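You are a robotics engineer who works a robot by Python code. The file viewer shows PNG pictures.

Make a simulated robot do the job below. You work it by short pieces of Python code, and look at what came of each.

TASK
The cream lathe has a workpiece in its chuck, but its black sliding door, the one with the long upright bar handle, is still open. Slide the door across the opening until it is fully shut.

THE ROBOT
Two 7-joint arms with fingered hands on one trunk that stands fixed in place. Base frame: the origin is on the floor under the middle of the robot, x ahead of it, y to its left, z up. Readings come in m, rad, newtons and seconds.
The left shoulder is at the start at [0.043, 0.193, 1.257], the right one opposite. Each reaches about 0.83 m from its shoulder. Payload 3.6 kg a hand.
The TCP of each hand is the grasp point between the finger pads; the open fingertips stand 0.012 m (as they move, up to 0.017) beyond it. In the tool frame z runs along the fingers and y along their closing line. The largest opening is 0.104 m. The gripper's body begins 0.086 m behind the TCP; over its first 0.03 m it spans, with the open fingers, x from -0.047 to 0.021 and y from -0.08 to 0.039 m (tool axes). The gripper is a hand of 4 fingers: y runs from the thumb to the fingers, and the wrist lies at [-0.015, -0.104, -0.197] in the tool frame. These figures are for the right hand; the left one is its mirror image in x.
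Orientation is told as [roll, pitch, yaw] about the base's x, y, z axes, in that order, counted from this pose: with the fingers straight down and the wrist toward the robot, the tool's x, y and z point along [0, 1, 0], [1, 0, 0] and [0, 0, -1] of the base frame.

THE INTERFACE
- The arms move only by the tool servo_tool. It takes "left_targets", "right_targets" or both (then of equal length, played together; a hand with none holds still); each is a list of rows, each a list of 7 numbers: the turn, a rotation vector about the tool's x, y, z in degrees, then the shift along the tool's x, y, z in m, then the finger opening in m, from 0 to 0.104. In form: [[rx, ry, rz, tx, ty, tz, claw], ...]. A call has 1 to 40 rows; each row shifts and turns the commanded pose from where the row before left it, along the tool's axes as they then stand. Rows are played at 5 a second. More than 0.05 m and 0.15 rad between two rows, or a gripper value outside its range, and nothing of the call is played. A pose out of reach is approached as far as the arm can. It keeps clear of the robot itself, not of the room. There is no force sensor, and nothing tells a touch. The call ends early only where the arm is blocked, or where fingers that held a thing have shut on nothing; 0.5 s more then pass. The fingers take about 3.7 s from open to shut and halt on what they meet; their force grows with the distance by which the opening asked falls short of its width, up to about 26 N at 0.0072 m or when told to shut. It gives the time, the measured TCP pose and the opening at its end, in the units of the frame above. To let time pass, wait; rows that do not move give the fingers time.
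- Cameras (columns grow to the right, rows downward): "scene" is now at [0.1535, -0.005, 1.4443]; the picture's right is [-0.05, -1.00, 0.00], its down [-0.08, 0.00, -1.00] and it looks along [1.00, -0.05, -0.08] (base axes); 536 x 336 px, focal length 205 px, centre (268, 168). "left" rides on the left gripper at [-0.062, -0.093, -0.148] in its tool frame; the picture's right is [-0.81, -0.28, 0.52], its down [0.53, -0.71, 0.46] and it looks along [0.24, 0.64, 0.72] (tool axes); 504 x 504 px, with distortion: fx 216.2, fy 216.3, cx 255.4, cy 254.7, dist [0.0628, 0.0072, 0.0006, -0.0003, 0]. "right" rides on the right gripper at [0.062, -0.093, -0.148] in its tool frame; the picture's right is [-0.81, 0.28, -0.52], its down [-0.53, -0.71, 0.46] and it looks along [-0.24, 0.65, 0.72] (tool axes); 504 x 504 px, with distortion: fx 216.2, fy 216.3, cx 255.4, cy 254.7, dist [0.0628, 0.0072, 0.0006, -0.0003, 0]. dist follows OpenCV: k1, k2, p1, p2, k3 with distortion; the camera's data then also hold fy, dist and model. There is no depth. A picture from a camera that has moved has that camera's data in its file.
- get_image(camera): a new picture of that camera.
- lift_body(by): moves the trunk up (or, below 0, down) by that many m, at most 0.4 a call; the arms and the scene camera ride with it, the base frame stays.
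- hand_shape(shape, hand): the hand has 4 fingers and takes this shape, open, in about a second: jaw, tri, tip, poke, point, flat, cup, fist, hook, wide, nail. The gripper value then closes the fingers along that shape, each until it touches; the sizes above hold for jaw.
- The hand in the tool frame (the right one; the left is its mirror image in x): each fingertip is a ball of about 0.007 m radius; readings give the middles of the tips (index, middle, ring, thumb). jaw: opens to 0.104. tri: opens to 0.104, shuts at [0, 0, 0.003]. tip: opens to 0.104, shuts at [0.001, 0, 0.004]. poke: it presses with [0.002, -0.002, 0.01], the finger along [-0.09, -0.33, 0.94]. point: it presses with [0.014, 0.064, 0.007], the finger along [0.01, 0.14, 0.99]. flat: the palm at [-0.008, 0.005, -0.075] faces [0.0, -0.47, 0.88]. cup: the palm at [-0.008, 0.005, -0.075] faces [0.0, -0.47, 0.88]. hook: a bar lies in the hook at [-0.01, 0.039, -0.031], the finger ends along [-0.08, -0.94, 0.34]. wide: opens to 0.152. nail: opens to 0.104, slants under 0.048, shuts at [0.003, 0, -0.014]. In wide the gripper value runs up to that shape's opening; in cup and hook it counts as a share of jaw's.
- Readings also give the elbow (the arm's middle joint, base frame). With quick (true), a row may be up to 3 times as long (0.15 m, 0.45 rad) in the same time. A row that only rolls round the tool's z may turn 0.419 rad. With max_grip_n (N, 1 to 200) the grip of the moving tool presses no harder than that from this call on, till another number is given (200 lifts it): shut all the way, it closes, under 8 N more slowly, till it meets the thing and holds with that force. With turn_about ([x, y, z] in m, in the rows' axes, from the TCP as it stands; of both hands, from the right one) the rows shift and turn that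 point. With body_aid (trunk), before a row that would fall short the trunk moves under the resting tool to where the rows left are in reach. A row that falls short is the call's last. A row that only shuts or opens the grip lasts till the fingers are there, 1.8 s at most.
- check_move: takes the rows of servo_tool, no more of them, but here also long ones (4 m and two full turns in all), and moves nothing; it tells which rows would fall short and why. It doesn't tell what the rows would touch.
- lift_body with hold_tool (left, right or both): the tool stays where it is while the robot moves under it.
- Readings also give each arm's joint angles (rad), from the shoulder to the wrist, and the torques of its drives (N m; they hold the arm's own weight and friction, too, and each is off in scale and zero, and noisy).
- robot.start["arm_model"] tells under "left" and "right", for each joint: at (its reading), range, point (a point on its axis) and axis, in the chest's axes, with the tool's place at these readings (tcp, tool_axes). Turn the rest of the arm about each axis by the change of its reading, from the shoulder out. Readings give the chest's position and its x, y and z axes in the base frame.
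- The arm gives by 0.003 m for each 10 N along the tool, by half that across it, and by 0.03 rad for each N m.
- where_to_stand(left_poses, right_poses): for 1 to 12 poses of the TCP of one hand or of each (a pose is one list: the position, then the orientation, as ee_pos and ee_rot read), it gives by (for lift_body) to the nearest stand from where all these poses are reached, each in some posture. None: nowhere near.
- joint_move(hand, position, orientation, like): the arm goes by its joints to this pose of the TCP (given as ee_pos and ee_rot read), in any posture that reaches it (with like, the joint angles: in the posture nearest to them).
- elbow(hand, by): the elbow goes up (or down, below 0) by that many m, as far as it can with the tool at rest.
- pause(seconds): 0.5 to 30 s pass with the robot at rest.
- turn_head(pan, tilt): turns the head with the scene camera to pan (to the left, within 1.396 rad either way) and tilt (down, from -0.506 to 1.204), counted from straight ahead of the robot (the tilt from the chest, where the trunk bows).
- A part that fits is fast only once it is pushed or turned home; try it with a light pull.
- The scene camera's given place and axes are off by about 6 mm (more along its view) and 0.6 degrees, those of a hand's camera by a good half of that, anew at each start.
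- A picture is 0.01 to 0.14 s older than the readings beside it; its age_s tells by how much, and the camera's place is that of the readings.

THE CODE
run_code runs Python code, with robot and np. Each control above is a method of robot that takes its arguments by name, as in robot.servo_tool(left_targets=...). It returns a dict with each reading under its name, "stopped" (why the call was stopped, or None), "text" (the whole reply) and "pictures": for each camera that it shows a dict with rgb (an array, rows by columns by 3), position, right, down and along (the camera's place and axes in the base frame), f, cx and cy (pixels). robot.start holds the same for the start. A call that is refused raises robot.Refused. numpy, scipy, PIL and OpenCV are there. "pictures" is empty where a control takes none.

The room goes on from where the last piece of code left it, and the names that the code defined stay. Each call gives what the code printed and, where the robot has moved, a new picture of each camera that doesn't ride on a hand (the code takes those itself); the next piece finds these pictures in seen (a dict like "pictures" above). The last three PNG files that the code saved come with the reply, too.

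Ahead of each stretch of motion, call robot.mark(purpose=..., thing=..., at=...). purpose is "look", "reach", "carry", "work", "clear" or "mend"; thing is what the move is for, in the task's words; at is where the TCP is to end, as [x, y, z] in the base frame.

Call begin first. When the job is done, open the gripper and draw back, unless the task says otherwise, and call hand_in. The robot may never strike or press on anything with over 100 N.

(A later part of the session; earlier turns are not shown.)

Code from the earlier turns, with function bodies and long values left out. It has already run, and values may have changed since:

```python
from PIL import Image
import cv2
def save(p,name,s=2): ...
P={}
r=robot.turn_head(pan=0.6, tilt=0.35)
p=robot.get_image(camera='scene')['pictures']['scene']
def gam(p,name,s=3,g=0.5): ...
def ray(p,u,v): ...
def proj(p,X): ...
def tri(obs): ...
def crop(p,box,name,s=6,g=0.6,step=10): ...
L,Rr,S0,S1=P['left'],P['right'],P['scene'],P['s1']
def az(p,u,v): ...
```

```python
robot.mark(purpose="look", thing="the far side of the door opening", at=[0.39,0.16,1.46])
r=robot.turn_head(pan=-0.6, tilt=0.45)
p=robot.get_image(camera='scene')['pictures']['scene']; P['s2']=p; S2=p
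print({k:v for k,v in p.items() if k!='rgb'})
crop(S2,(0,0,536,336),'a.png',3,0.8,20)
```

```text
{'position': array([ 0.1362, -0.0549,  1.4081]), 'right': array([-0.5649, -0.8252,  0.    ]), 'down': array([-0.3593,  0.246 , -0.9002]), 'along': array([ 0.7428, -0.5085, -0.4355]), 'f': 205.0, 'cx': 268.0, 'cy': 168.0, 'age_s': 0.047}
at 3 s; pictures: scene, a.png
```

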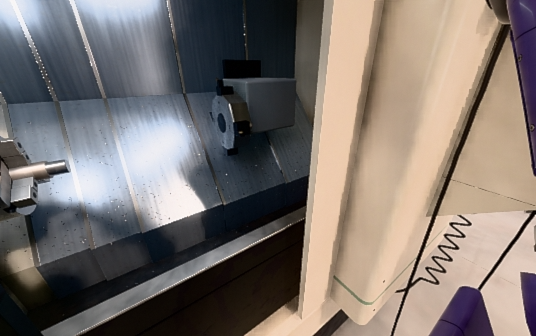

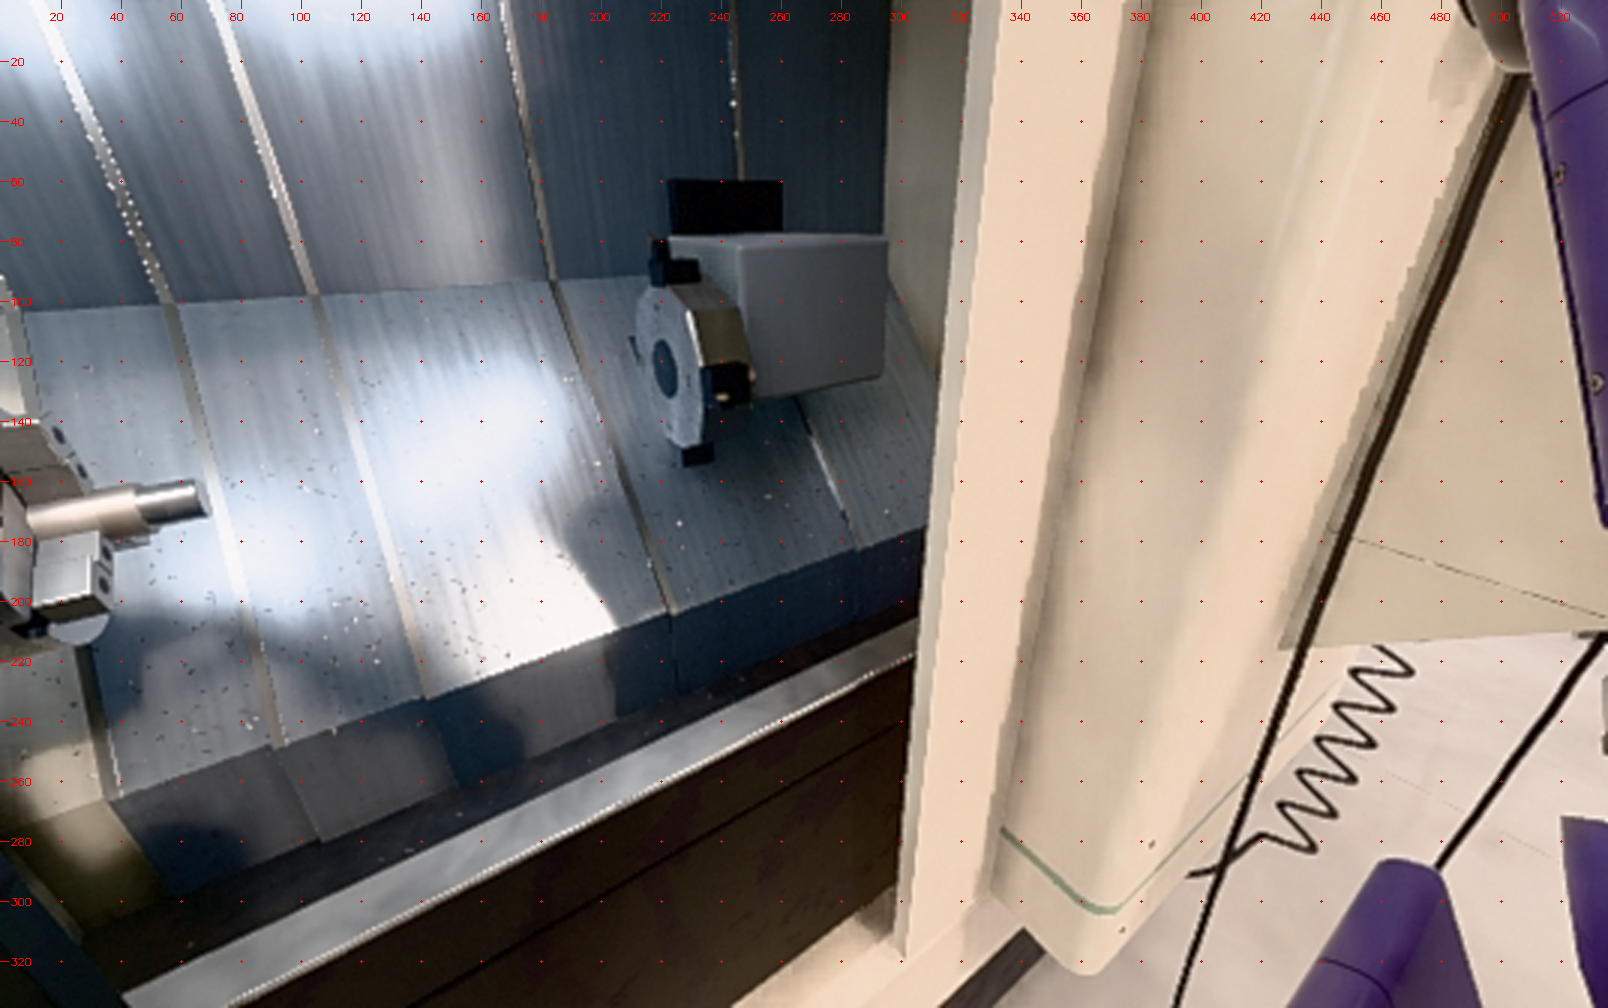

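```python
print('jamb foot front',tri([(Rr,191.5,383),(S2,301.5,319)]))
print('jamb foot back',tri([(Rr,193,377.5),(S2,298,312)]))
print('green start R',tri([(Rr,233.5,398),(S2,333.5,275.5)]))
print('screw R',tri([(Rr,244.5,456.7),(S2,383.5,281)]))
print('console corner',tri([(Rr,327,492.5),(S2,426,216)]))
def onplane(p,u,v,ax,val):
    o,d=ray(p,u,v); return o+d*(val-o[ax])/d[ax]
def vint(a,b):
    o1,d1=ray(*a);o2,d2=ray(*b)
    t=np.linalg.solve(np.stack([d1[:2],-d2[:2]],1),(o2-o1)[:2]); return o1[:2]+t[0]*d1[:2]
print('jamb front edge',vint((Rr,330,363.5),(S2,321,130)), vint((Rr,330,363.5),(S0,523,168)))
for uv in [(308,370),(326,413),(327,420),(326,428)]:
    print('left green',onplane(L,*uv,2,0.61))
for uv in [(245,332),(110,282),(157,335)]:
    print('left green S1',onplane(S1,*uv,2,0.61))
for uv in [(233.5,398),(223,435),(225,449)]:
    print('right green',onplane(Rr,*uv,2,0.61))
print('door bottom',onplane(L,315,371,2,0.551),onplane(L,364,346.5,2,0.551),onplane(Rr,62,317.5,2,0.551),onplane(Rr,0,294,2,0.551),onplane(Rr,70,310,2,0.551))
print('standoff',tri([(S0,79.5,325),(S1,269.5,209)]), onplane(S1,269.5,209,0,0.485),onplane(S0,79.5,325,0,0.485),onplane(S1,258,204.5,0,0.485),onplane(S0,58,325.5,0,0.485),onplane(L,268,331,0,0.485))
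print('door edge',vint((S0,156,170),(Rr,30,235)),vint((S1,338,100),(Rr,30,235)),vint((L,310,295),(Rr,30,235)))
z=onplane(S1,269.5,209,0,0.485)[2]
print([onplane(S1,*uv,2,z) for uv in [(247.5,226),(236,221)]])
print(az(S0,22,170),az(S0,37,300),az(S0,3,300))
```

```text
jamb foot front (array([ 0.4482692 , -0.42425261,  0.52374703]), [0.0030101940832597306, 0.0030101940832597683])
jamb foot back (array([ 0.46202858, -0.41202446,  0.56168526]), [0.00530483118193639, 0.005304831181936354])
green start R (array([ 0.4411559 , -0.57647472,  0.67004382]), [0.0016361047153348332, 0.0016361047153348515])
screw R (array([ 0.29343376, -0.63346256,  0.7637968 ]), [0.0009351127895616189, 0.0009351127895616772])
console corner (array([ 0.29548636, -0.82554669,  0.94916847]), [0.0010790777599479812, 0.0010790777599480018])
jamb front edge [ 0.4515265 -0.4197057] [ 0.45050998 -0.41766397]
left green [0.48412634 0.39918584 0.61      ]
left green [0.34046788 0.39774044 0.61      ]
left green [0.32228171 0.40429202 0.61      ]
left green [0.30417313 0.41899249 0.61      ]
left green S1 [0.49446161 0.40021875 0.61      ]
left green S1 [0.30680841 1.04226413 0.61      ]
left green S1 [0.31049533 0.65192846 0.61      ]
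right green [ 0.45109104 -0.6035141   0.61      ]
right green [ 0.32749399 -0.60451398  0.61      ]
right green [ 0.29321576 -0.6296691   0.61      ]
door bottom [0.48115974 0.38936357 0.551     ] [0.48927762 0.15795643 0.551     ] [0.48182643 0.15720236 0.551     ] [0.48123729 0.34962893 0.551     ] [0.51409638 0.1560138  0.551     ]
standoff (array([0.48025149, 0.28560951, 1.16370245]), [0.001445718204851186, 0.0014457182048511783]) [0.485      0.28922366 1.161703  ] [0.485      0.2894929  1.15805099] [0.485      0.32297673 1.1626365 ] [0.485      0.32319697 1.1587473 ] [0.485      0.29034967 1.14927902]
door edge [0.48198797 0.15376108] [0.48521075 0.15812776] [0.48463574 0.15734866]
[array([0.40529214, 0.28983727, 1.161703  ]), array([0.40494913, 0.32123897, 1.161703  ])]
(array([ 0.1535, -0.005 ]), np.float64(47.35620822099211), np.float64(-3.3881353463029793)) (array([ 0.1535, -0.005 ]), np.float64(47.10684731450654), np.float64(-26.235588596223472)) (array([ 0.1535, -0.005 ]), np.float64(50.92131546740661), np.float64(-24.35048640349842))
at 3 s; pictures: none, as the robot has not moved
```

```python
from scipy.spatial.transform import Rotation as Rot, Slerp
from scipy.optimize import least_squares
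R0=np.array([[0,1,0],[1,0,0],[0,0,-1.]]).T
def rpy2R(r): return Rot.from_euler('xyz',r).as_matrix()@R0
def R2rpy(R): return Rot.from_matrix(R@R0.T).as_euler('xyz')
def Rg(yaw,xup=False,pitch=0):
    a=np.radians(yaw); z=np.array([np.cos(a),np.sin(a),0]); x=np.array([0,0,1. if xup else -1.]); y=np.cross(z,x)
    return np.stack([x,y,z],1)
def rows_from(p0,R_0,poses):
    rows=[];p=np.array(p0,float);R=R_0
    for q,Q,g in poses:
        rows.append([*np.degrees(Rot.from_matrix(R.T@Q).as_rotvec()),*(R.T@(np.array(q)-p)),g]); p=np.array(q,float);R=Q
    return [[float(v) for v in r] for r in rows]
st=r
pl,Rl=np.array(st['left_ee_pos']),rpy2R(st['left_ee_rot'])
pr,Rrt=np.array(st['right_ee_pos']),rpy2R(st['right_ee_rot'])
AM=robot.start['arm_model']
def fk(side,q,cp=None,ca=None):
    m=AM[side]; cp=np.array(st['chest position']) if cp is None else cp; C=np.array(st['chest axes']).T if ca is None else ca
    R=np.eye(3);t=np.zeros(3);pts=[]
    for i in range(7):
        a=np.array(m['axis'][i]);p=np.array(m['point'][i]);pts.append(R@p+t)
        Ri=Rot.from_rotvec(a/np.linalg.norm(a)*(q[i]-m['at'][i])).as_matrix()
        t=t+R@(p-Ri@p);R=R@Ri
    return cp+C@(R@np.array(m['tcp'])+t),C@R@np.array(m['tool_axes']).T,np.array([cp+C@p for p in pts])
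np.set_printoptions(precision=3,suppress=True,linewidth=160)
print(fk('left',st['left_joint angles']))
print(fk('right',st['right_joint angles']))
print(fk('left',np.zeros(7)))
for z in [1.25,1.35,1.45,1.55]:
    poses=[([0.34,0.29,z],Rg(0),0.08),([0.435,0.306,z],Rg(0),0.08),([0.435,0.15,z],Rg(-25),0.03),([0.43,0.0,z],Rg(-45),0.03),([0.43,-0.15,z],Rg(-50),0.03),([0.43,-0.35,z],Rg(-50),0.03)]
    c=robot.check_move(left_targets=rows_from(pl,Rl,poses)); print(z,c['text'])
```

```text
(array([0.39 , 0.159, 1.462]), array([[-0.002,  1.   ,  0.   ],
       [ 1.   ,  0.002, -0.001],
       [-0.001,  0.   , -1.   ]]), array([[0.044, 0.124, 1.257],
       [0.044, 0.192, 1.257],
       [0.095, 0.25 , 1.31 ],
       [0.219, 0.365, 1.451],
       [0.251, 0.316, 1.529],
       [0.285, 0.174, 1.659],
       [0.318, 0.174, 1.615]]))
(array([ 0.388, -0.164,  1.523]), array([[ 0.001,  1.   ,  0.002],
       [ 1.   , -0.001,  0.002],
       [ 0.002,  0.002, -1.   ]]), array([[ 0.044, -0.126,  1.257],
       [ 0.044, -0.194,  1.257],
       [ 0.083, -0.244,  1.326],
       [ 0.179, -0.338,  1.501],
       [ 0.219, -0.302,  1.581],
       [ 0.284, -0.18 ,  1.72 ],
       [ 0.317, -0.18 ,  1.676]]))
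(array([-0.25 ,  0.177,  0.491]), array([[-0.   ,  0.566, -0.824],
       [ 1.   ,  0.   , -0.   ],
       [-0.   , -0.824, -0.566]]), array([[ 0.044,  0.124,  1.257],
       [ 0.044,  0.192,  1.257],
       [ 0.015,  0.192,  1.169],
       [-0.027,  0.192,  0.952],
       [-0.084,  0.192,  0.874],
       [-0.146,  0.192,  0.689],
       [-0.164,  0.192,  0.636]]))
1.25 left hand would fall short: row 1, 2, 3, 4, 5, 6 (row 1: joint 4 at its end (1 is at the shoulder); short by 0.138 m and 1.134 rad; no clear posture reaches the last pose from here; it does with the tool turned by [0.0, 0.0, -0.262] rad about the base axes; with body_aid the robot looks for a place from which the rows are in reach)
left fingertips at the last pose, as now bent (base frame): [[0.475, -0.315, 1.257], [0.477, -0.315, 1.24], [0.475, -0.311, 1.223], [0.385, -0.39, 1.251]]
1.35 left hand would fall short: row 1, 2, 3, 4, 5, 6 (row 1: joint 4 at its end (1 is at the shoulder); short by 0.079 m and 0.925 rad; no clear posture reaches the last pose from here; it does with the tool turned by [0.0, 0.0, -0.262] rad about the base axes; with body_aid the robot looks for a place from which the rows are in reach)
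left fingertips at the last pose, as now bent (base frame): [[0.476, -0.315, 1.357], [0.477, -0.315, 1.34], [0.475, -0.311, 1.323], [0.385, -0.389, 1.351]]
1.45 left hand would fall short: row 1, 2, 6 (row 1: joint 4 at its end (1 is at the shoulder); short by 0.035 m and 0.524 rad; no clear posture reaches the last pose from here; it does with the tool turned by [0.0, 0.0, -0.262] rad about the base axes; with body_aid the robot looks for a place from which the rows are in reach)
left fingertips at the last pose, as now bent (base frame): [[0.476, -0.315, 1.457], [0.477, -0.315, 1.44], [0.475, -0.311, 1.423], [0.385, -0.389, 1.451]]
1.55 left hand would fall short: row 1, 5, 6 (row 1: joint 1, 6 at its end (1 is at the shoulder); short by 0.022 m and 0.297 rad; no clear posture reaches the last pose from here; it does with the tool turned by [-0.279, -0.244, -0.367] rad about the base axes; with body_aid the robot looks for a place from which the rows are in reach)
left fingertips at the last pose, as now bent (base frame): [[0.476, -0.315, 1.557], [0.477, -0.315, 1.54], [0.475, -0.311, 1.523], [0.386, -0.389, 1.551]]
at 3 s; pictures: scene
```

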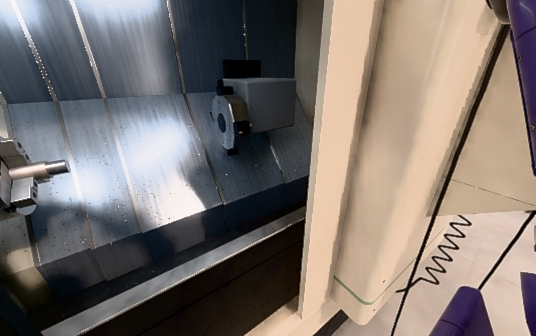

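```python
bar=np.array([0.421,0.306])
for lp in [[0.29,0.16,1.46],[0.29,0.16,1.52],[0.28,0.22,1.52],[0.29,0.16,1.58]]:
    for pit in [0,-0.2]:
        c=robot.check_move(left_targets=rows_from(pl,Rl,[(lp,rpy2R([0,pit,0]),0.104)])); print(lp,pit,c['text'].split('\n')[0])
for z in [1.25,1.32,1.38]:
  for yaw in [10,20,30]:
    Q=Rg(yaw); g=np.array([*bar,z])+0.015*Q[:,2]
    poses=[(g-0.07*Q[:,2]+[0,-0.2,0],Q,0.08),(g-0.07*Q[:,2],Q,0.08),(g,Q,0.08)]+[(g-[0,d,0],Q,0.03) for d in np.arange(0.11,0.67,0.11)]
    c=robot.check_move(right_targets=rows_from(pr,Rrt,poses)); print(z,yaw,c['text'].split('\n')[0])
print(c['text'])
```

```text
[0.29, 0.16, 1.46] 0 every row is in reach
[0.29, 0.16, 1.46] -0.2 every row is in reach
[0.29, 0.16, 1.52] 0 left hand would fall short: row 1 (row 1: joint 1, 6 at its end (1 is at the shoulder); short by 0.044 m and 0.0 rad; another posture of the arm reaches the last pose; with body_aid the robot looks for a place from which the rows are in reach)
[0.29, 0.16, 1.52] -0.2 left hand would fall short: row 1 (row 1: joint 1, 6 at its end (1 is at the shoulder); short by 0.021 m and 0.035 rad; another posture of the arm reaches the last pose; with body_aid the robot looks for a place from which the rows are in reach)
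[0.28, 0.22, 1.52] 0 left hand would fall short: row 1 (row 1: joint 1, 6 at its end (1 is at the shoulder); short by 0.065 m and 0.0 rad; another posture of the arm reaches the last pose; with body_aid the robot looks for a place from which the rows are in reach)
[0.28, 0.22, 1.52] -0.2 left hand would fall short: row 1 (row 1: joint 1, 6 at its end (1 is at the shoulder); short by 0.045 m and 0.07 rad; another posture of the arm reaches the last pose; with body_aid the robot looks for a place from which the rows are in reach)
[0.29, 0.16, 1.58] 0 left hand would fall short: row 1 (row 1: joint 1, 6 at its end (1 is at the shoulder); short by 0.086 m and 0.0 rad; the last pose is in reach with the trunk moved by 0.05 m; with body_aid the robot looks for a place from which the rows are in reach)
[0.29, 0.16, 1.58] -0.2 left hand would fall short: row 1 (row 1: joint 1, 6 at its end (1 is at the shoulder); short by 0.07 m and 0.087 rad; another posture of the arm reaches the last pose; with body_aid the robot looks for a place from which the rows are in reach)
1.25 10 right hand would fall short: row 1, 2, 3, 4, 5, 6, 7, 8, 9 (row 1: the arm would meet the robot's body; short by 0.302 m and 1.745 rad; another posture of the arm reaches the last pose; with body_aid the robot looks for a place from which the rows are in reach)
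1.25 20 right hand would fall short: row 1, 2, 3, 4, 5, 6, 7, 8, 9 (row 1: the arm would meet the robot's body; short by 0.298 m and 1.85 rad; another posture of the arm reaches the last pose; with body_aid the robot looks for a place from which the rows are in reach)
1.25 30 right hand would fall short: row 1, 2, 3, 4, 5, 6, 7, 8, 9 (row 1: the arm would meet the robot's body; short by 0.291 m and 1.937 rad; another posture of the arm reaches the last pose; with body_aid the robot looks for a place from which the rows are in reach)
1.32 10 right hand would fall short: row 1, 2, 3, 4, 5, 6, 7, 8, 9 (row 1: the arm would meet the robot's body; short by 0.26 m and 1.728 rad; another posture of the arm reaches the last pose; with body_aid the robot looks for a place from which the rows are in reach)
1.32 20 right hand would fall short: row 1, 2, 3, 4, 5, 6, 7, 8, 9 (row 1: the arm would meet the robot's body; short by 0.255 m and 1.815 rad; another posture of the arm reaches the last pose; with body_aid the robot looks for a place from which the rows are in reach)
1.32 30 right hand would fall short: row 1, 2, 3, 4, 5, 6, 7, 8, 9 (row 1: the arm would meet the robot's body; short by 0.249 m and 1.902 rad; another posture of the arm reaches the last pose; with body_aid the robot looks for a place from which the rows are in reach)
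1.38 10 right hand would fall short: row 1, 2, 3, 4, 5, 6, 7, 8, 9 (row 1: the arm would meet the robot's body; short by 0.23 m and 1.693 rad; another posture of the arm reaches the last pose; with body_aid the robot looks for a place from which the rows are in reach)
1.38 20 right hand would fall short: row 1, 2, 3, 4, 5, 6, 7, 8, 9 (row 1: the arm would meet the robot's body; short by 0.226 m and 1.798 rad; another posture of the arm reaches the last pose; with body_aid the robot looks for a place from which the rows are in reach)
1.38 30 right hand would fall short: row 1, 2, 3, 4, 5, 6, 7, 8, 9 (row 1: the arm would meet the robot's body; short by 0.218 m and 1.885 rad; another posture of the arm reaches the last pose; with body_aid the robot looks for a place from which the rows are in reach)
right hand would fall short: row 1, 2, 3, 4, 5, 6, 7, 8, 9 (row 1: the arm would meet the robot's body; short by 0.218 m and 1.885 rad; another posture of the arm reaches the last pose; with body_aid the robot looks for a place from which the rows are in reach)
right fingertips at the last pose, as now bent (base frame): [[0.408, -0.295, 1.374], [0.409, -0.294, 1.391], [0.405, -0.296, 1.408], [0.466, -0.397, 1.38]]
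at 3 s; pictures: scene
```

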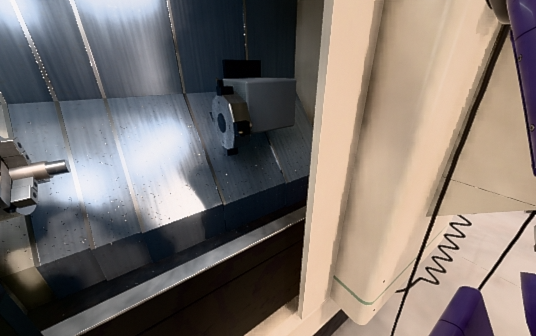

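```python
import time
CP=np.array(st['chest position']); CA=np.array(st['chest axes']).T
def skew(a): return np.array([[0,-a[2],a[1]],[a[2],0,-a[0]],[-a[1],a[0],0]])
MD={}
for s in AM:
    m=AM[s]; ax=np.array(m['axis']); ax/=np.linalg.norm(ax,axis=1)[:,None]
    MD[s]=dict(ax=ax,pt=np.array(m['point']),K=[skew(a) for a in ax],K2=[skew(a)@skew(a) for a in ax],at=np.array(m['at']),rg=np.array(m['range']),tcp=np.array(m['tcp']),T=np.array(m['tool_axes']).T)
I3=np.eye(3)
def FK(s,q,dz=0):
    m=MD[s];R=CA;t=CP+[0,0,dz];pts=np.zeros((7,3));axs=np.zeros((7,3))
    for i in range(7):
        p=m['pt'][i];pts[i]=R@p+t;axs[i]=R@m['ax'][i];a=q[i]-m['at'][i]
        Ri=I3+np.sin(a)*m['K'][i]+(1-np.cos(a))*m['K2'][i]
        t=t+R@(p-Ri@p);R=R@Ri
    return R@m['tcp']+t,R@m['T'],pts,axs
def IK(s,p,Q,q,dz=0,n=60):
    q=np.array(q,float);rg=MD[s]['rg']
    for k in range(n):
        x,R,pts,axs=FK(s,q,dz)
        e=np.r_[p-x,0.2*cv2.Rodrigues(Q@R.T)[0][:,0]]
        if np.linalg.norm(e)<3e-4: return q,True
        J=np.vstack([np.cross(axs,x-pts).T,0.2*axs.T])
        dq=J.T@np.linalg.solve(J@J.T+1e-4*np.eye(6),e)
        q=np.clip(q+dq*min(1,0.5/np.abs(dq).max()),rg[:,0],rg[:,1])
    return q,False
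rng=np.random.default_rng(0)
def sols(s,p,Q,dz=0,n=25):
    out=[]
    for k in range(n):
        rg=MD[s]['rg'];q,ok=IK(s,np.array(p),Q,rng.uniform(rg[:,0],rg[:,1]),dz,40)
        if ok: out.append(q)
    return sorted(out,key=lambda q:(q[5]>0,FK(s,q,dz)[2][3][2]))
for nm,s,p,Q in [('D start','right',[0.435,0.31,1.35],Rg(20)),('D mid','right',[0.435,0.0,1.35],Rg(20)),('D end','right',[0.435,-0.31,1.35],Rg(20)),('A start','left',[0.435,0.31,1.5],Rg(0)),('A end','left',[0.43,-0.31,1.5],Rg(-45))]:
    print(nm)
    for q in sols(s,p,Q):
        pts=FK(s,q)[2]; print(q,pts[3],pts[5])
```

```text
D start
[ 1.593 -0.295 -0.99   1.755  0.257 -1.062 -0.819] [ 0.327 -0.079  1.186] [0.285 0.144 1.365]
[ 2.48  -0.085 -1.708  1.755  0.276 -0.765  0.383] [ 0.304 -0.138  1.425] [0.285 0.144 1.365]
[ 2.677 -0.129 -1.87   1.755  0.21  -0.713  0.695] [ 0.267 -0.126  1.467] [0.285 0.144 1.365]
[ 2.698 -0.135 -1.887  1.755  0.201 -0.708  0.73 ] [ 0.263 -0.124  1.471] [0.285 0.144 1.365]
[ 1.84  -0.168 -1.182  1.755 -2.834  0.98   2.653] [ 0.348 -0.115  1.252] [0.285 0.144 1.365]
[ 2.092 -0.094 -1.387  1.755 -2.816  0.892  2.983] [ 0.345 -0.136  1.323] [0.285 0.144 1.365]
[ 2.311 -0.073 -1.568  1.755 -2.832  0.818 -3.002] [ 0.327 -0.142  1.383] [0.285 0.144 1.365]
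[ 2.311 -0.073 -1.568  1.755 -2.832  0.818 -3.002] [ 0.327 -0.142  1.383] [0.285 0.144 1.365]
[ 2.311 -0.073 -1.568  1.755 -2.832  0.818 -3.002] [ 0.327 -0.142  1.383] [0.285 0.144 1.365]
[ 2.394 -0.076 -1.637  1.755 -2.846  0.791 -2.885] [ 0.316 -0.141  1.404] [0.285 0.144 1.365]
D mid
[ 1.179 -0.401  0.075  2.427  0.739 -1.908 -1.695] [ 0.281 -0.074  1.09 ] [ 0.285 -0.166  1.365]
[-1.152  2.15   1.93   2.427  0.789 -0.547 -0.477] [ 0.236 -0.44   1.286] [ 0.285 -0.166  1.365]
[ 2.633  0.993 -1.923  2.427  0.201 -0.358  0.283] [ 0.194 -0.44   1.38 ] [ 0.285 -0.166  1.365]
[-0.347  2.192  1.037  2.427 -0.06  -0.35   0.594] [ 0.181 -0.433  1.406] [ 0.285 -0.166  1.365]
[ 0.049  2.46   0.564  2.427 -0.765 -0.528  1.485] [ 0.136 -0.378  1.493] [ 0.285 -0.166  1.365]
[ 0.124  2.566  0.462  2.427 -0.866 -0.624  1.649] [ 0.123 -0.353  1.516] [ 0.285 -0.166  1.365]
[ 0.124  2.566  0.462  2.427 -0.866 -0.624  1.649] [ 0.123 -0.353  1.516] [ 0.285 -0.166  1.365]
[ 1.179 -0.401  0.075  2.427 -2.402  1.907  1.447] [ 0.281 -0.074  1.09 ] [ 0.285 -0.166  1.365]
[ 1.179 -0.401  0.075  2.427 -2.402  1.908  1.447] [ 0.281 -0.074  1.09 ] [ 0.285 -0.166  1.365]
[ 1.179 -0.401  0.075  2.427 -2.402  1.908  1.447] [ 0.281 -0.074  1.09 ] [ 0.285 -0.166  1.365]
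[ 1.994  0.993 -1.217  2.427 -2.356  0.545  2.669] [ 0.236 -0.44   1.287] [ 0.285 -0.166  1.365]
[ 2.336  1.024 -1.595  2.427 -2.597  0.422  3.002] [ 0.214 -0.445  1.337] [ 0.285 -0.166  1.365]
[-0.805  2.118  1.546  2.427 -2.597  0.422  3.002] [ 0.214 -0.445  1.337] [ 0.285 -0.166  1.365]
[-0.597  2.134  1.317  2.427 -2.82   0.372 -3.002] [ 0.2   -0.442  1.367] [ 0.285 -0.166  1.365]
[-0.597  2.134  1.317  2.427 -2.82   0.372 -3.002] [ 0.2   -0.442  1.367] [ 0.285 -0.166  1.365]
D end
[ 1.128  0.557  0.653  1.947  1.774 -1.773 -1.793] [ 0.245 -0.373  1.097] [ 0.285 -0.476  1.365]
[ 1.288  0.388  0.749  1.947  1.639 -2.007 -1.759] [ 0.288 -0.33   1.115] [ 0.285 -0.476  1.365]
[ 1.289  0.387  0.749  1.947  1.639 -2.007 -1.759] [ 0.288 -0.33   1.115] [ 0.285 -0.476  1.365]
[ 0.866  2.063 -0.553  1.947 -2.65  -0.906  3.002] [-0.004 -0.476  1.385] [ 0.285 -0.476  1.365]
[ 0.834  0.884  0.548  1.947 -1.107  1.374  1.212] [ 0.157 -0.444  1.107] [ 0.285 -0.476  1.365]
[ 0.652  1.054  0.549  1.947 -0.945  1.192  1.098] [ 0.113 -0.472  1.132] [ 0.285 -0.476  1.365]
[ 0.261  1.271  0.708  1.947 -0.669  0.987  0.877] [ 0.062 -0.497  1.182] [ 0.285 -0.476  1.365]
[ 0.241  1.278  0.721  1.947 -0.658  0.981  0.868] [ 0.06  -0.498  1.184] [ 0.285 -0.476  1.365]
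[-0.934  1.4    1.663  1.947 -0.271  0.847  0.534] [ 0.02  -0.506  1.252] [ 0.285 -0.476  1.365]
[ 2.13   1.743 -1.413  1.947 -0.25   0.843  0.515] [ 0.019 -0.506  1.256] [ 0.285 -0.476  1.365]
[-1.019  1.398  1.735  1.946 -0.249  0.843  0.514] [ 0.019 -0.506  1.256] [ 0.285 -0.476  1.365]
[ 2.062  1.746 -1.356  1.947 -0.231  0.84   0.499] [ 0.017 -0.506  1.259] [ 0.285 -0.476  1.365]
[ 0.974  1.989 -0.583  1.947  0.364  0.867 -0.028] [-0.004 -0.485  1.361] [ 0.285 -0.476  1.365]
[ 0.828  2.093 -0.547  1.947  0.54   0.925 -0.181] [-0.003 -0.471  1.394] [ 0.285 -0.476  1.365]
[ 0.406  2.53  -0.628  1.947  1.073  1.331 -0.602] [ 0.048 -0.387  1.504] [ 0.285 -0.476  1.365]
A start
[ 1.755 -0.401  0.29   2.301 -0.923 -1.636  0.899] [0.336 0.077 1.245] [0.238 0.206 1.485]
[ 0.625  2.566  0.29   2.301  1.06  -1.241 -2.916] [-0.008  0.355  1.52 ] [0.238 0.206 1.485]
[ 0.625  2.566  0.29   2.301  1.06  -1.241 -2.916] [-0.008  0.355  1.52 ] [0.238 0.206 1.485]
[ 0.625  2.566  0.29   2.301  1.06  -1.241 -2.916] [-0.008  0.355  1.52 ] [0.238 0.206 1.485]
[ 0.625  2.566  0.29   2.301  1.06  -1.241 -2.916] [-0.008  0.355  1.52 ] [0.238 0.206 1.485]
[ 1.755 -0.401  0.29   2.301  2.219  1.636 -2.243] [0.336 0.077 1.245] [0.238 0.206 1.485]
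[ 2.549  1.112 -1.331  2.301 -2.5    1.999 -0.402] [0.17  0.459 1.363] [0.238 0.205 1.485]
[ 2.967  1.112 -1.806  2.301 -2.372  1.871 -0.242] [0.128 0.459 1.398] [0.238 0.205 1.485]
[ 0.624  2.566  0.291  2.301 -2.081  1.241  0.225] [-0.008  0.355  1.52 ] [0.238 0.206 1.485]
A end
at 3 s; pictures: none, as the robot has not moved
```

```python
for lp in [[0.28,0.22,1.46],[0.28,0.2,1.47],[0.29,0.2,1.48],[0.27,0.24,1.45],[0.29,0.2,1.50]]:
    for pit in [0,-0.15,-0.3]:
        c=robot.check_move(left_targets=rows_from(pl,Rl,[(lp,rpy2R([0,pit,0]),0.104)])); print(lp,pit,c['text'].split('\n')[0][:130])
for z in [1.30,1.34,1.38]:
  for yaw in [70,78,85]:
    Q=Rg(yaw,True); g=np.array([*bar,z])+0.015*Q[:,2]
    poses=[(pr,Rrt,0.1),(g-0.08*Q[:,2],Q,0.06),(g,Q,0.06)]+[(g-[0,d,0],Q,0.03) for d in np.arange(0.055,0.67,0.055)]
    lposes=[([0.29,0.18,1.46],rpy2R([0,0,0]),0.104)]*len(poses)
    c=robot.check_move(right_targets=rows_from(pr,Rrt,poses),left_targets=rows_from(pl,Rl,lposes)); print(z,yaw,c['text'].split('\n')[0])
print(c)
```

```text
[0.28, 0.22, 1.46] 0 left hand would fall short: row 1 (row 1: joint 1, 6 at its end (1 is at the shoulder); short by 0.026 m and 0.0 rad; another post
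[0.28, 0.22, 1.46] -0.15 every row is in reach
[0.28, 0.22, 1.46] -0.3 every row is in reach
[0.28, 0.2, 1.47] 0 left hand would fall short: row 1 (row 1: joint 1, 6 at its end (1 is at the shoulder); short by 0.026 m and 0.0 rad; another post
[0.28, 0.2, 1.47] -0.15 left hand would fall short: row 1 (row 1: joint 1, 6 at its end (1 is at the shoulder); short by 0.006 m and 0.0 rad; another post
[0.28, 0.2, 1.47] -0.3 every row is in reach
[0.29, 0.2, 1.48] 0 left hand would fall short: row 1 (row 1: joint 1, 6 at its end (1 is at the shoulder); short by 0.025 m and 0.0 rad; another post
[0.29, 0.2, 1.48] -0.15 every row is in reach
[0.29, 0.2, 1.48] -0.3 every row is in reach
[0.27, 0.24, 1.45] 0 left hand would fall short: row 1 (row 1: joint 1, 6 at its end (1 is at the shoulder); short by 0.036 m and 0.0 rad; another post
[0.27, 0.24, 1.45] -0.15 left hand would fall short: row 1 (row 1: joint 1, 6 at its end (1 is at the shoulder); short by 0.011 m and 0.017 rad; another po
[0.27, 0.24, 1.45] -0.3 every row is in reach
[0.29, 0.2, 1.5] 0 left hand would fall short: row 1 (row 1: joint 1, 6 at its end (1 is at the shoulder); short by 0.039 m and 0.0 rad; another post
[0.29, 0.2, 1.5] -0.15 left hand would fall short: row 1 (row 1: joint 1, 6 at its end (1 is at the shoulder); short by 0.021 m and 0.017 rad; another po
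[0.29, 0.2, 1.5] -0.3 every row is in reach
1.3 70 right hand would fall short: row 6, 7, 8, 9, 10, 11, 12, 13, 14, 15 (row 6: joint 1, 5 at its end (1 is at the shoulder); short by 0.035 m and 0.0 rad; another posture of the arm reaches the last pose; with body_aid the robot looks for a place from which the rows are in reach)
1.3 78 right hand would fall short: row 2, 3, 4, 5, 6, 7, 8, 9, 10, 11, 12, 13 (row 2: joint 5 at its end (1 is at the shoulder); short by 0.027 m and 0.087 rad; another posture of the arm reaches the last pose; with body_aid the robot looks for a place from which the rows are in reach)
1.3 85 right hand would fall short: row 2, 3, 4, 5, 6 (row 2: joint 5 at its end (1 is at the shoulder); short by 0.024 m and 0.087 rad; another posture of the arm reaches the last pose; with body_aid the robot looks for a place from which the rows are in reach)
1.34 70 right hand would fall short: row 7, 9, 10, 11, 12, 13 (row 7: joint 5 at its end (1 is at the shoulder); short by 0.026 m and 0.0 rad; another posture of the arm reaches the last pose; with body_aid the robot looks for a place from which the rows are in reach)
1.34 78 right hand would fall short: row 5, 6, 7, 8 (row 5: joint 5 at its end (1 is at the shoulder); short by 0.048 m and 0.0 rad; another posture of the arm reaches the last pose; with body_aid the robot looks for a place from which the rows are in reach)
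1.34 85 right hand would fall short: row 2, 3, 4, 5 (row 2: joint 5 at its end (1 is at the shoulder); short by 0.008 m and 0.035 rad; another posture of the arm reaches the last pose; with body_aid the robot looks for a place from which the rows are in reach)
1.38 70 every row is in reach
1.38 78 every row is in reach
1.38 85 every row is in reach
{'stopped': None, 'text': 'every row is in reach\nleft fingertips at the last pose, as now bent (base frame): [[0.347, 0.174, 1.458], [0.348, 0.191, 1.457], [0.349, 0.208, 1.46], [0.23, 0.18, 1.459]]\nright fingertips at the last pose, as now bent (base frame): [[0.481, -0.341, 1.386], [0.482, -0.341, 1.369], [0.482, -0.345, 1.352], [0.364, -0.332, 1.38]]', 'every row is in reach': '', 'left fingertips at the last pose, as now bent (base frame)': [[0.347, 0.174, 1.458], [0.348, 0.191, 1.457], [0.349, 0.208, 1.46], [0.23, 0.18, 1.459]], 'right fingertips at the last pose, as now bent (base frame)': [[0.481, -0.341, 1.386], [0.482, -0.341, 1.369], [0.482, -0.345, 1.352], [0.364, -0.332, 1.38]], 'pictures': {}}
at 3 s; pictures: scene
```

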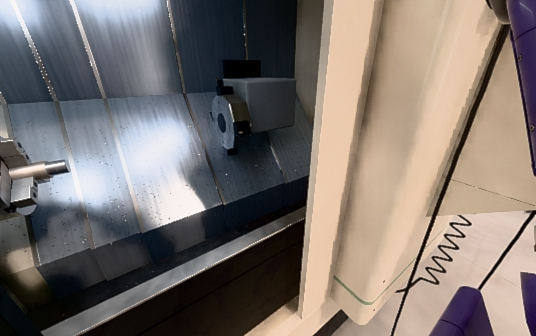

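```python
def track(s,q,path,w=0.3):
    rg=MD[s]['rg'];mid=rg.mean(1);half=(rg[:,1]-rg[:,0])/2;out=[]
    q=np.array(q,float)
    for p,Q in path:
        q0=q.copy()
        def f(q):
            x,R,_,_=FK(s,q)
            return np.r_[100*(p-x),20*cv2.Rodrigues(Q@R.T)[0][:,0],0.5*(q-q0),w*((q-mid)/half)**8]
        res=least_squares(f,np.clip(q,rg[:,0]+1e-6,rg[:,1]-1e-6),bounds=(rg[:,0],rg[:,1]));q=res.x
        out.append((q,np.linalg.norm(res.fun[:3])/100))
    return out
def interp(p0,Ra,p1,Rb,n):
    sl=Slerp([0,1],Rot.from_matrix([Ra,Rb]))
    return [(np.array(p0)+(np.array(p1)-p0)*t,sl(t).as_matrix()) for t in np.arange(1,n+1)/n]
for z,yaw in [(1.38,75),(1.42,72)]:
    Q=Rg(yaw,True); g=np.array([*bar,z])+0.015*Q[:,2]
    path=interp(pr,Rrt,g-0.08*Q[:,2],Q,10)+[(g,Q)]+[(g-[0,d,0],Q) for d in np.arange(0.04,0.67,0.04)]
    print(z,yaw)
    for (p,_),(q,e) in zip(path,track('right',st['right_joint angles'],path)):
        pts=FK('right',q)[2];print(p,q,round(e,4),pts[3],pts[5])
```

```text
1.38 75
[ 0.388 -0.123  1.508] [ 2.867  0.597 -1.393  1.381 -1.302  1.867 -2.158] 0.0001 [ 0.194 -0.345  1.487] [ 0.279 -0.166  1.698]
[ 0.39  -0.082  1.494] [ 2.785  0.615 -1.31   1.51  -1.309  1.761 -1.936] 0.0 [ 0.209 -0.351  1.473] [ 0.276 -0.152  1.673]
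[ 0.392 -0.041  1.479] [ 2.706  0.625 -1.25   1.642 -1.346  1.635 -1.719] 0.0 [ 0.223 -0.354  1.459] [ 0.272 -0.136  1.643]
[ 0.394 -0.001  1.465] [ 2.632  0.622 -1.216  1.772 -1.42   1.5   -1.498] 0.0 [ 0.237 -0.353  1.446] [ 0.269 -0.117  1.61 ]
[0.395 0.04  1.451] [ 2.563  0.602 -1.205  1.893 -1.543  1.371 -1.262] 0.0 [ 0.252 -0.348  1.435] [ 0.265 -0.094  1.574]
[0.397 0.081 1.437] [ 2.495  0.558 -1.213  1.999 -1.726  1.269 -1.003] 0.0 [ 0.269 -0.335  1.424] [ 0.262 -0.068  1.535]
[0.399 0.121 1.423] [ 2.417  0.481 -1.233  2.078 -1.968  1.22  -0.728] 0.0 [ 0.29  -0.313  1.41 ] [ 0.259 -0.038  1.494]
[0.401 0.162 1.408] [ 2.327  0.371 -1.265  2.122 -2.249  1.233 -0.468] 0.0 [ 0.314 -0.281  1.392] [ 0.256 -0.003  1.451]
[0.402 0.203 1.394] [ 2.24   0.239 -1.324  2.118 -2.536  1.28  -0.24 ] 0.0001 [ 0.333 -0.24   1.369] [0.254 0.036 1.408]
[0.404 0.243 1.38 ] [ 2.208  0.1   -1.441  2.059 -2.792  1.315  0.008] 0.0001 [ 0.341 -0.196  1.358] [0.252 0.08  1.365]
[0.425 0.32  1.38 ] [ 2.291 -0.119 -1.536  1.739 -2.786  1.188  0.084] 0.0001 [ 0.326 -0.127  1.377] [0.273 0.157 1.365]
[0.425 0.28  1.38 ] [ 2.348  0.006 -1.581  1.885 -2.767  1.186  0.153] 0.0 [ 0.325 -0.166  1.394] [0.273 0.117 1.365]
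[0.425 0.24  1.38 ] [ 2.381  0.133 -1.609  2.015 -2.762  1.176  0.19 ] 0.0001 [ 0.322 -0.206  1.403] [0.273 0.077 1.365]
[0.425 0.2   1.38 ] [ 2.394  0.263 -1.622  2.131 -2.764  1.157  0.196] 0.0001 [ 0.316 -0.247  1.404] [0.273 0.037 1.365]
[0.425 0.16  1.38 ] [ 2.386  0.401 -1.618  2.233 -2.764  1.128  0.172] 0.0001 [ 0.308 -0.289  1.397] [ 0.273 -0.003  1.365]
[0.425 0.12  1.38 ] [ 2.362  0.548 -1.597  2.319 -2.756  1.082  0.121] 0.0001 [ 0.296 -0.331  1.384] [ 0.273 -0.043  1.365]
[0.425 0.08  1.38 ] [ 2.327  0.701 -1.563  2.388 -2.732  1.016  0.051] 0.0001 [ 0.278 -0.372  1.366] [ 0.273 -0.083  1.365]
[0.425 0.04  1.38 ] [ 2.293  0.861 -1.526  2.438 -2.69   0.925 -0.03 ] 0.0001 [ 0.252 -0.411  1.346] [ 0.273 -0.123  1.365]
[0.425 0.    1.38 ] [ 2.271  1.024 -1.501  2.467 -2.628  0.809 -0.121] 0.0001 [ 0.218 -0.445  1.328] [ 0.273 -0.163  1.365]
[ 0.425 -0.04   1.38 ] [ 2.269  1.184 -1.499  2.473 -2.54   0.674 -0.231] 0.0001 [ 0.178 -0.471  1.312] [ 0.273 -0.203  1.365]
[ 0.425 -0.08   1.38 ] [ 2.289  1.334 -1.522  2.456 -2.401  0.535 -0.392] 0.0001 [ 0.138 -0.49   1.298] [ 0.273 -0.243  1.365]
[ 0.425 -0.12   1.38 ] [ 2.312  1.465 -1.548  2.418 -2.161  0.417 -0.658] 0.0001 [ 0.101 -0.501  1.283] [ 0.273 -0.283  1.365]
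[ 0.425 -0.16   1.38 ] [ 2.308  1.575 -1.545  2.36  -1.78   0.349 -1.067] 0.0002 [ 0.07  -0.506  1.269] [ 0.273 -0.322  1.365]
[ 0.425 -0.2    1.38 ] [ 2.343  1.66  -1.578  2.283 -1.334  0.355 -1.541] 0.0003 [ 0.046 -0.507  1.258] [ 0.273 -0.362  1.365]
[ 0.425 -0.24   1.38 ] [ 2.419  1.721 -1.646  2.188 -1.     0.43  -1.907] 0.0001 [ 0.03  -0.506  1.246] [ 0.273 -0.403  1.365]
[ 0.425 -0.28   1.38 ] [ 2.475  1.762 -1.691  2.079 -0.8    0.536 -2.137] 0.0001 [ 0.02  -0.505  1.238] [ 0.273 -0.443  1.365]
[ 0.425 -0.32   1.38 ] [ 2.505  1.782 -1.711  1.956 -0.674  0.65  -2.293] 0.0 [ 0.016 -0.505  1.233] [ 0.273 -0.483  1.365]
1.42 72
[ 0.388 -0.123  1.512] [ 2.873  0.589 -1.392  1.366 -1.307  1.873 -2.162] 0.0001 [ 0.194 -0.343  1.489] [ 0.278 -0.165  1.702]
[ 0.389 -0.082  1.502] [ 2.797  0.599 -1.306  1.481 -1.317  1.775 -1.941] 0.0 [ 0.208 -0.346  1.477] [ 0.273 -0.151  1.68 ]
[ 0.391 -0.041  1.491] [ 2.724  0.602 -1.242  1.602 -1.354  1.66  -1.723] 0.0 [ 0.221 -0.347  1.465] [ 0.268 -0.133  1.654]
[ 0.392 -0.     1.481] [ 2.656  0.594 -1.202  1.723 -1.427  1.537 -1.501] 0.0 [ 0.235 -0.345  1.454] [ 0.264 -0.114  1.625]
[0.394 0.04  1.471] [ 2.594  0.569 -1.185  1.836 -1.542  1.419 -1.266] 0.0 [ 0.249 -0.339  1.444] [ 0.259 -0.09   1.593]
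[0.395 0.081 1.461] [ 2.535  0.522 -1.188  1.936 -1.708  1.324 -1.012] 0.0 [ 0.265 -0.326  1.436] [ 0.254 -0.063  1.558]
[0.397 0.122 1.451] [ 2.474  0.446 -1.206  2.011 -1.925  1.274 -0.744] 0.0 [ 0.284 -0.304  1.427] [ 0.25  -0.032  1.521]
[0.398 0.163 1.44 ] [ 2.407  0.34  -1.238  2.054 -2.178  1.279 -0.482] 0.0 [ 0.304 -0.272  1.414] [0.246 0.004 1.483]
[0.399 0.203 1.43 ] [ 2.342  0.21  -1.293  2.052 -2.438  1.319 -0.246] 0.0 [ 0.321 -0.231  1.399] [0.243 0.044 1.444]
[0.401 0.244 1.42 ] [ 2.314  0.07  -1.389  1.998 -2.672  1.357 -0.008] 0.0001 [ 0.328 -0.187  1.39 ] [0.241 0.089 1.405]
[0.426 0.32  1.42 ] [ 2.37  -0.142 -1.476  1.671 -2.681  1.219  0.028] 0.0001 [ 0.314 -0.121  1.399] [0.265 0.165 1.405]
[0.426 0.28  1.42 ] [ 2.406 -0.013 -1.505  1.82  -2.658  1.222  0.076] 0.0 [ 0.315 -0.16   1.412] [0.265 0.125 1.405]
[0.426 0.24  1.42 ] [ 2.428  0.115 -1.523  1.952 -2.644  1.215  0.102] 0.0 [ 0.313 -0.2    1.418] [0.265 0.085 1.405]
[0.426 0.2   1.42 ] [ 2.438  0.245 -1.53   2.07  -2.633  1.199  0.107] 0.0 [ 0.309 -0.241  1.419] [0.265 0.045 1.405]
[0.426 0.16  1.42 ] [ 2.438  0.38  -1.528  2.173 -2.622  1.17   0.091] 0.0 [ 0.301 -0.282  1.414] [0.265 0.005 1.405]
[0.426 0.12  1.42 ] [ 2.431  0.521 -1.519  2.26  -2.604  1.126  0.057] 0.0 [ 0.289 -0.324  1.404] [ 0.265 -0.035  1.405]
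[0.426 0.08  1.42 ] [ 2.419  0.669 -1.505  2.331 -2.576  1.064  0.005] 0.0 [ 0.271 -0.364  1.391] [ 0.265 -0.075  1.405]
[0.426 0.04  1.42 ] [ 2.408  0.822 -1.49   2.383 -2.533  0.981 -0.063] 0.0001 [ 0.247 -0.402  1.374] [ 0.265 -0.115  1.405]
[0.426 0.    1.42 ] [ 2.402  0.979 -1.482  2.415 -2.471  0.879 -0.151] 0.0001 [ 0.216 -0.436  1.356] [ 0.265 -0.155  1.405]
[ 0.426 -0.04   1.42 ] [ 2.406  1.133 -1.485  2.426 -2.382  0.763 -0.267] 0.0001 [ 0.181 -0.464  1.337] [ 0.265 -0.195  1.405]
[ 0.426 -0.08   1.42 ] [ 2.417  1.278 -1.498  2.414 -2.25   0.647 -0.43 ] 0.0001 [ 0.145 -0.484  1.318] [ 0.265 -0.235  1.405]
[ 0.426 -0.12   1.42 ] [ 2.425  1.407 -1.509  2.381 -2.053  0.549 -0.661] 0.0001 [ 0.112 -0.497  1.299] [ 0.265 -0.275  1.405]
[ 0.426 -0.16   1.42 ] [ 2.419  1.517 -1.506  2.327 -1.786  0.488 -0.965] 0.0001 [ 0.083 -0.503  1.282] [ 0.265 -0.315  1.405]
[ 0.426 -0.2    1.42 ] [ 2.416  1.604 -1.505  2.255 -1.478  0.472 -1.308] 0.0001 [ 0.06  -0.506  1.268] [ 0.265 -0.355  1.405]
[ 0.426 -0.24   1.42 ] [ 2.435  1.668 -1.526  2.166 -1.194  0.506 -1.628] 0.0001 [ 0.042 -0.507  1.258] [ 0.265 -0.395  1.405]
[ 0.426 -0.28   1.42 ] [ 2.464  1.711 -1.553  2.062 -0.979  0.577 -1.881] 0.0001 [ 0.032 -0.506  1.25 ] [ 0.265 -0.435  1.405]
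[ 0.426 -0.32   1.42 ] [ 2.485  1.735 -1.573  1.943 -0.827  0.668 -2.07 ] 0.0001 [ 0.026 -0.506  1.245] [ 0.265 -0.475  1.405]
at 3 s; pictures: none, as the robot has not moved
```

```python
HS=np.array([[0.006,0.059,0.003,0.01],[-0.028,0.06,0,0.01],[0,-0.06,0.002,0.01],[0.008,0.06,-0.03,0.014],[-0.03,0.06,-0.03,0.014],[0.005,0.028,-0.07,0.02],[-0.028,0.028,-0.07,0.02],[0,-0.04,-0.05,0.02],[-0.01,-0.02,-0.1,0.035],[-0.015,-0.065,-0.148,0.045],[-0.015,-0.104,-0.197,0.055],[0.062,-0.093,-0.148,0.03]])
def spheres(s,q):
    x,R,pts,_=FK(s,q);h=HS.copy()
    if s=='left':h[:,0]*=-1
    S=[np.c_[x+h[:,:3]@R.T,h[:,3]]]
    S.append(np.array([[*(pts[3]+(pts[5]-pts[3])*t),0.05] for t in np.linspace(0,0.8,5)]))
    return np.vstack(S)
ZG,YAW=1.40,74
Q=Rg(YAW,True); g=np.array([*bar,ZG])+0.015*Q[:,2]
path=interp(pr,Rrt,g-0.08*Q[:,2],Q,10)+[(g,Q)]+[(g-[0,d,0],Q) for d in np.arange(0.04,0.67,0.04)]
tr=track('right',st['right_joint angles'],path)
SW=np.vstack([spheres('right',q) for q,e in tr])
ql=np.array(st['left_joint angles'])
def clear(q):
    S=spheres('left',q)
    d1=(np.linalg.norm(S[:,None,:3]-SW[None,:,:3],axis=2)-S[:,None,3]-SW[None,:,3]).min(1)
    d2=0.405-S[:,0]-S[:,3]
    d3=np.hypot(np.maximum(0.295-S[:,0],0),np.maximum(0.39-S[:,1],0))-S[:,3]
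    d4=np.linalg.norm(S[:,:3]-[0.056,0,1.452],axis=1)-0.13-S[:,3]
    return d1,d2,d3,d4
rg=MD['left']['rg']
for k in range(6):
    res=least_squares(lambda q:np.r_[(q-ql)*[1,1,1,1,0.5,0.5,0.4],100*np.minimum(np.concatenate(clear(q))-0.04,0)],np.clip(ql+(k>0)*rng.normal(0,0.4,7),rg[:,0]+0.07,rg[:,1]-0.07),bounds=(rg[:,0]+0.06,rg[:,1]-0.06))
    x,R,pts,_=FK('left',res.x);print(round(res.cost,3),res.x,x,R2rpy(R),pts[3],[round(d.min(),3) for d in clear(res.x)])
```

```text
0.039 [ 2.821  0.743 -1.045  1.53   1.998 -1.947  0.968] [0.286 0.138 1.531] [-0.243 -0.093 -0.262] [0.181 0.384 1.464] [np.float64(0.04), np.float64(0.04), np.float64(0.064), np.float64(0.101)]
349.157 [ 2.482  0.362 -1.608  1.756  2.338 -1.83   1.659] [0.29  0.009 1.25 ] [0.296 0.804 0.421] [0.296 0.275 1.424] [np.float64(-0.065), np.float64(-0.018), np.float64(0.065), np.float64(0.112)]
0.036 [ 2.881  0.737 -1.079  1.566  1.897 -1.946  0.923] [0.291 0.143 1.54 ] [-0.138 -0.2   -0.221] [0.17  0.382 1.472] [np.float64(0.04), np.float64(0.04), np.float64(0.076), np.float64(0.107)]
0.042 [ 2.837  0.765 -1.056  1.551  1.99  -1.881  0.889] [0.287 0.136 1.537] [-0.216 -0.172 -0.326] [0.175 0.39  1.462] [np.float64(0.04), np.float64(0.04), np.float64(0.07), np.float64(0.105)]
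0.037 [ 2.879  0.741 -1.087  1.557  1.924 -1.931  0.908] [0.29  0.141 1.539] [-0.148 -0.186 -0.249] [0.17  0.383 1.471] [np.float64(0.04), np.float64(0.04), np.float64(0.075), np.float64(0.107)]
0.037 [ 2.885  0.733 -1.081  1.566  1.899 -1.934  0.88 ] [0.291 0.141 1.541] [-0.108 -0.212 -0.264] [0.169 0.381 1.473] [np.float64(0.04), np.float64(0.04), np.float64(0.076), np.float64(0.108)]
at 3 s; pictures: none, as the robot has not moved
```

```python
def ease(n,a=0.25):
    t=(np.arange(n)+0.5)/n; v=np.minimum(1,np.minimum(t,1-t)/a); s=np.cumsum(v); return s/s[-1]
def seg(p0,Ra,p1,Rb,ts,g0,g1):
    sl=Slerp([0,1],Rot.from_matrix([Ra,Rb]));p0=np.array(p0,float);p1=np.array(p1,float)
    return [(p0+(p1-p0)*t,sl(min(t,1)).as_matrix(),g0+(g1-g0)*t) for t in ts]
pre=g-0.08*Q[:,2]
N=18
rp=seg(pr,Rrt,pre,Q,ease(N),0.1036,0.062)
lpark=np.array([0.29,0.14,1.54]);Lpark=rpy2R([-0.15,-0.19,-0.25])
lp=seg(pl,Rl,lpark,Lpark,list(ease(8,0.35))+[1]*(N-8),0.1036,0.1036)
RR=rows_from(pr,Rrt,rp);LR=rows_from(pl,Rl,lp)
print(np.linalg.norm(np.array(RR)[:,3:6],axis=1).max(),np.radians(np.linalg.norm(np.array(RR)[:,:3],axis=1).max()))
ext=[(g,Q,0.06)]+[(g-[0,d,0],Q,0.03) for d in np.arange(0.035,0.67,0.035)]
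c=robot.check_move(right_targets=rows_from(pr,Rrt,rp+ext),left_targets=rows_from(pl,Rl,lp+[lp[-1]]*len(ext)));print(c['text'])
print(max((p+R@[0,0.074,-0.02])[0] for p,R,_ in rp))
```

```text
0.03136989746523118 0.11712224082490731
every row is in reach
left fingertips at the last pose, as now bent (base frame): [[0.343, 0.12, 1.55], [0.349, 0.136, 1.546], [0.354, 0.152, 1.548], [0.233, 0.154, 1.528]]
right fingertips at the last pose, as now bent (base frame): [[0.482, -0.357, 1.406], [0.483, -0.356, 1.389], [0.482, -0.36, 1.372], [0.369, -0.326, 1.401]]
0.46870419025499066
at 3 s; pictures: scene
```

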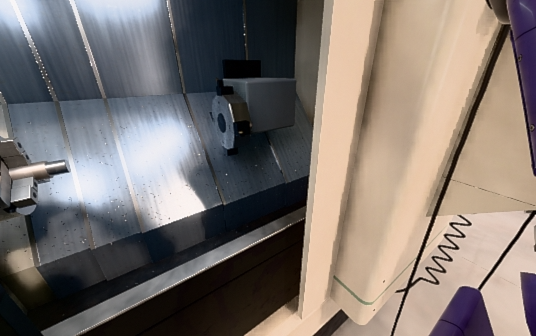

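```python
robot.mark(purpose="reach", thing="the door's upright bar handle", at=[float(v) for v in g])
r=robot.servo_tool(right_targets=RR,left_targets=LR);print(r['text'])
def snap(tag):
    for c in ['left','right']:
        P[c+tag]=robot.get_image(camera=c)['pictures'][c]
        crop(P[c+tag],(0,0,504,504),c+'.png',2,0.7,40)
snap('1')
```

```text
t: 7.1
left_ee_pos: [0.2892, 0.1405, 1.5391]
left_ee_rot: [-0.153, -0.185, -0.246]
left_grip_width: 0.1036
left_shape: jaw
left_fingertips: [[-0.0062, 0.0581, 0.0034], [0.0107, 0.0591, 0.0039], [0.0285, 0.0594, 0.0008], [0.0002, -0.0596, 0.002]]
left_joint angles: [2.824, 0.71, -0.995, 1.55, 1.881, -1.981, 0.93]
left_joint torques: [6.64, -2.87, 0.97, -2.29, -0.63, 0.92, 0.06]
left_elbow: [0.1807, 0.3759, 1.471]
right_ee_pos: [0.404, 0.2426, 1.3994]
right_ee_rot: [1.567, 0.002, -0.276]
right_grip_width: 0.0629
right_shape: jaw
right_fingertips: [[0.0066, 0.039, 0.0043], [-0.011, 0.0392, 0.0035], [-0.0263, 0.0396, -0.0004], [0.0005, -0.0394, 0.0034]]
right_joint angles: [2.3, 0.103, -1.449, 2.03, -2.714, 1.297, 0.038]
right_joint torques: [11.13, 4.59, 5.44, -2.6, -1.58, 0.08, -0.03]
right_elbow: [0.3291, -0.195, 1.3853]
left joints allow a turn about the tool's z of: [1.745, -0.175]
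right joints allow a turn about the tool's z of: [4.363, -0.175]
trunk travel left (down, up): [-0.482, 0.054]
chest position: [0.0252, -0.0007, 1.2639]
chest axes: [[0.9483, 0.0, -0.3173], [0.0, 1.0, -0.0002], [0.3173, 0.0001, 0.9483]]
head pan, tilt: [-0.6, 0.45]
at 7 s; pictures: scene, left.png, right.png
```

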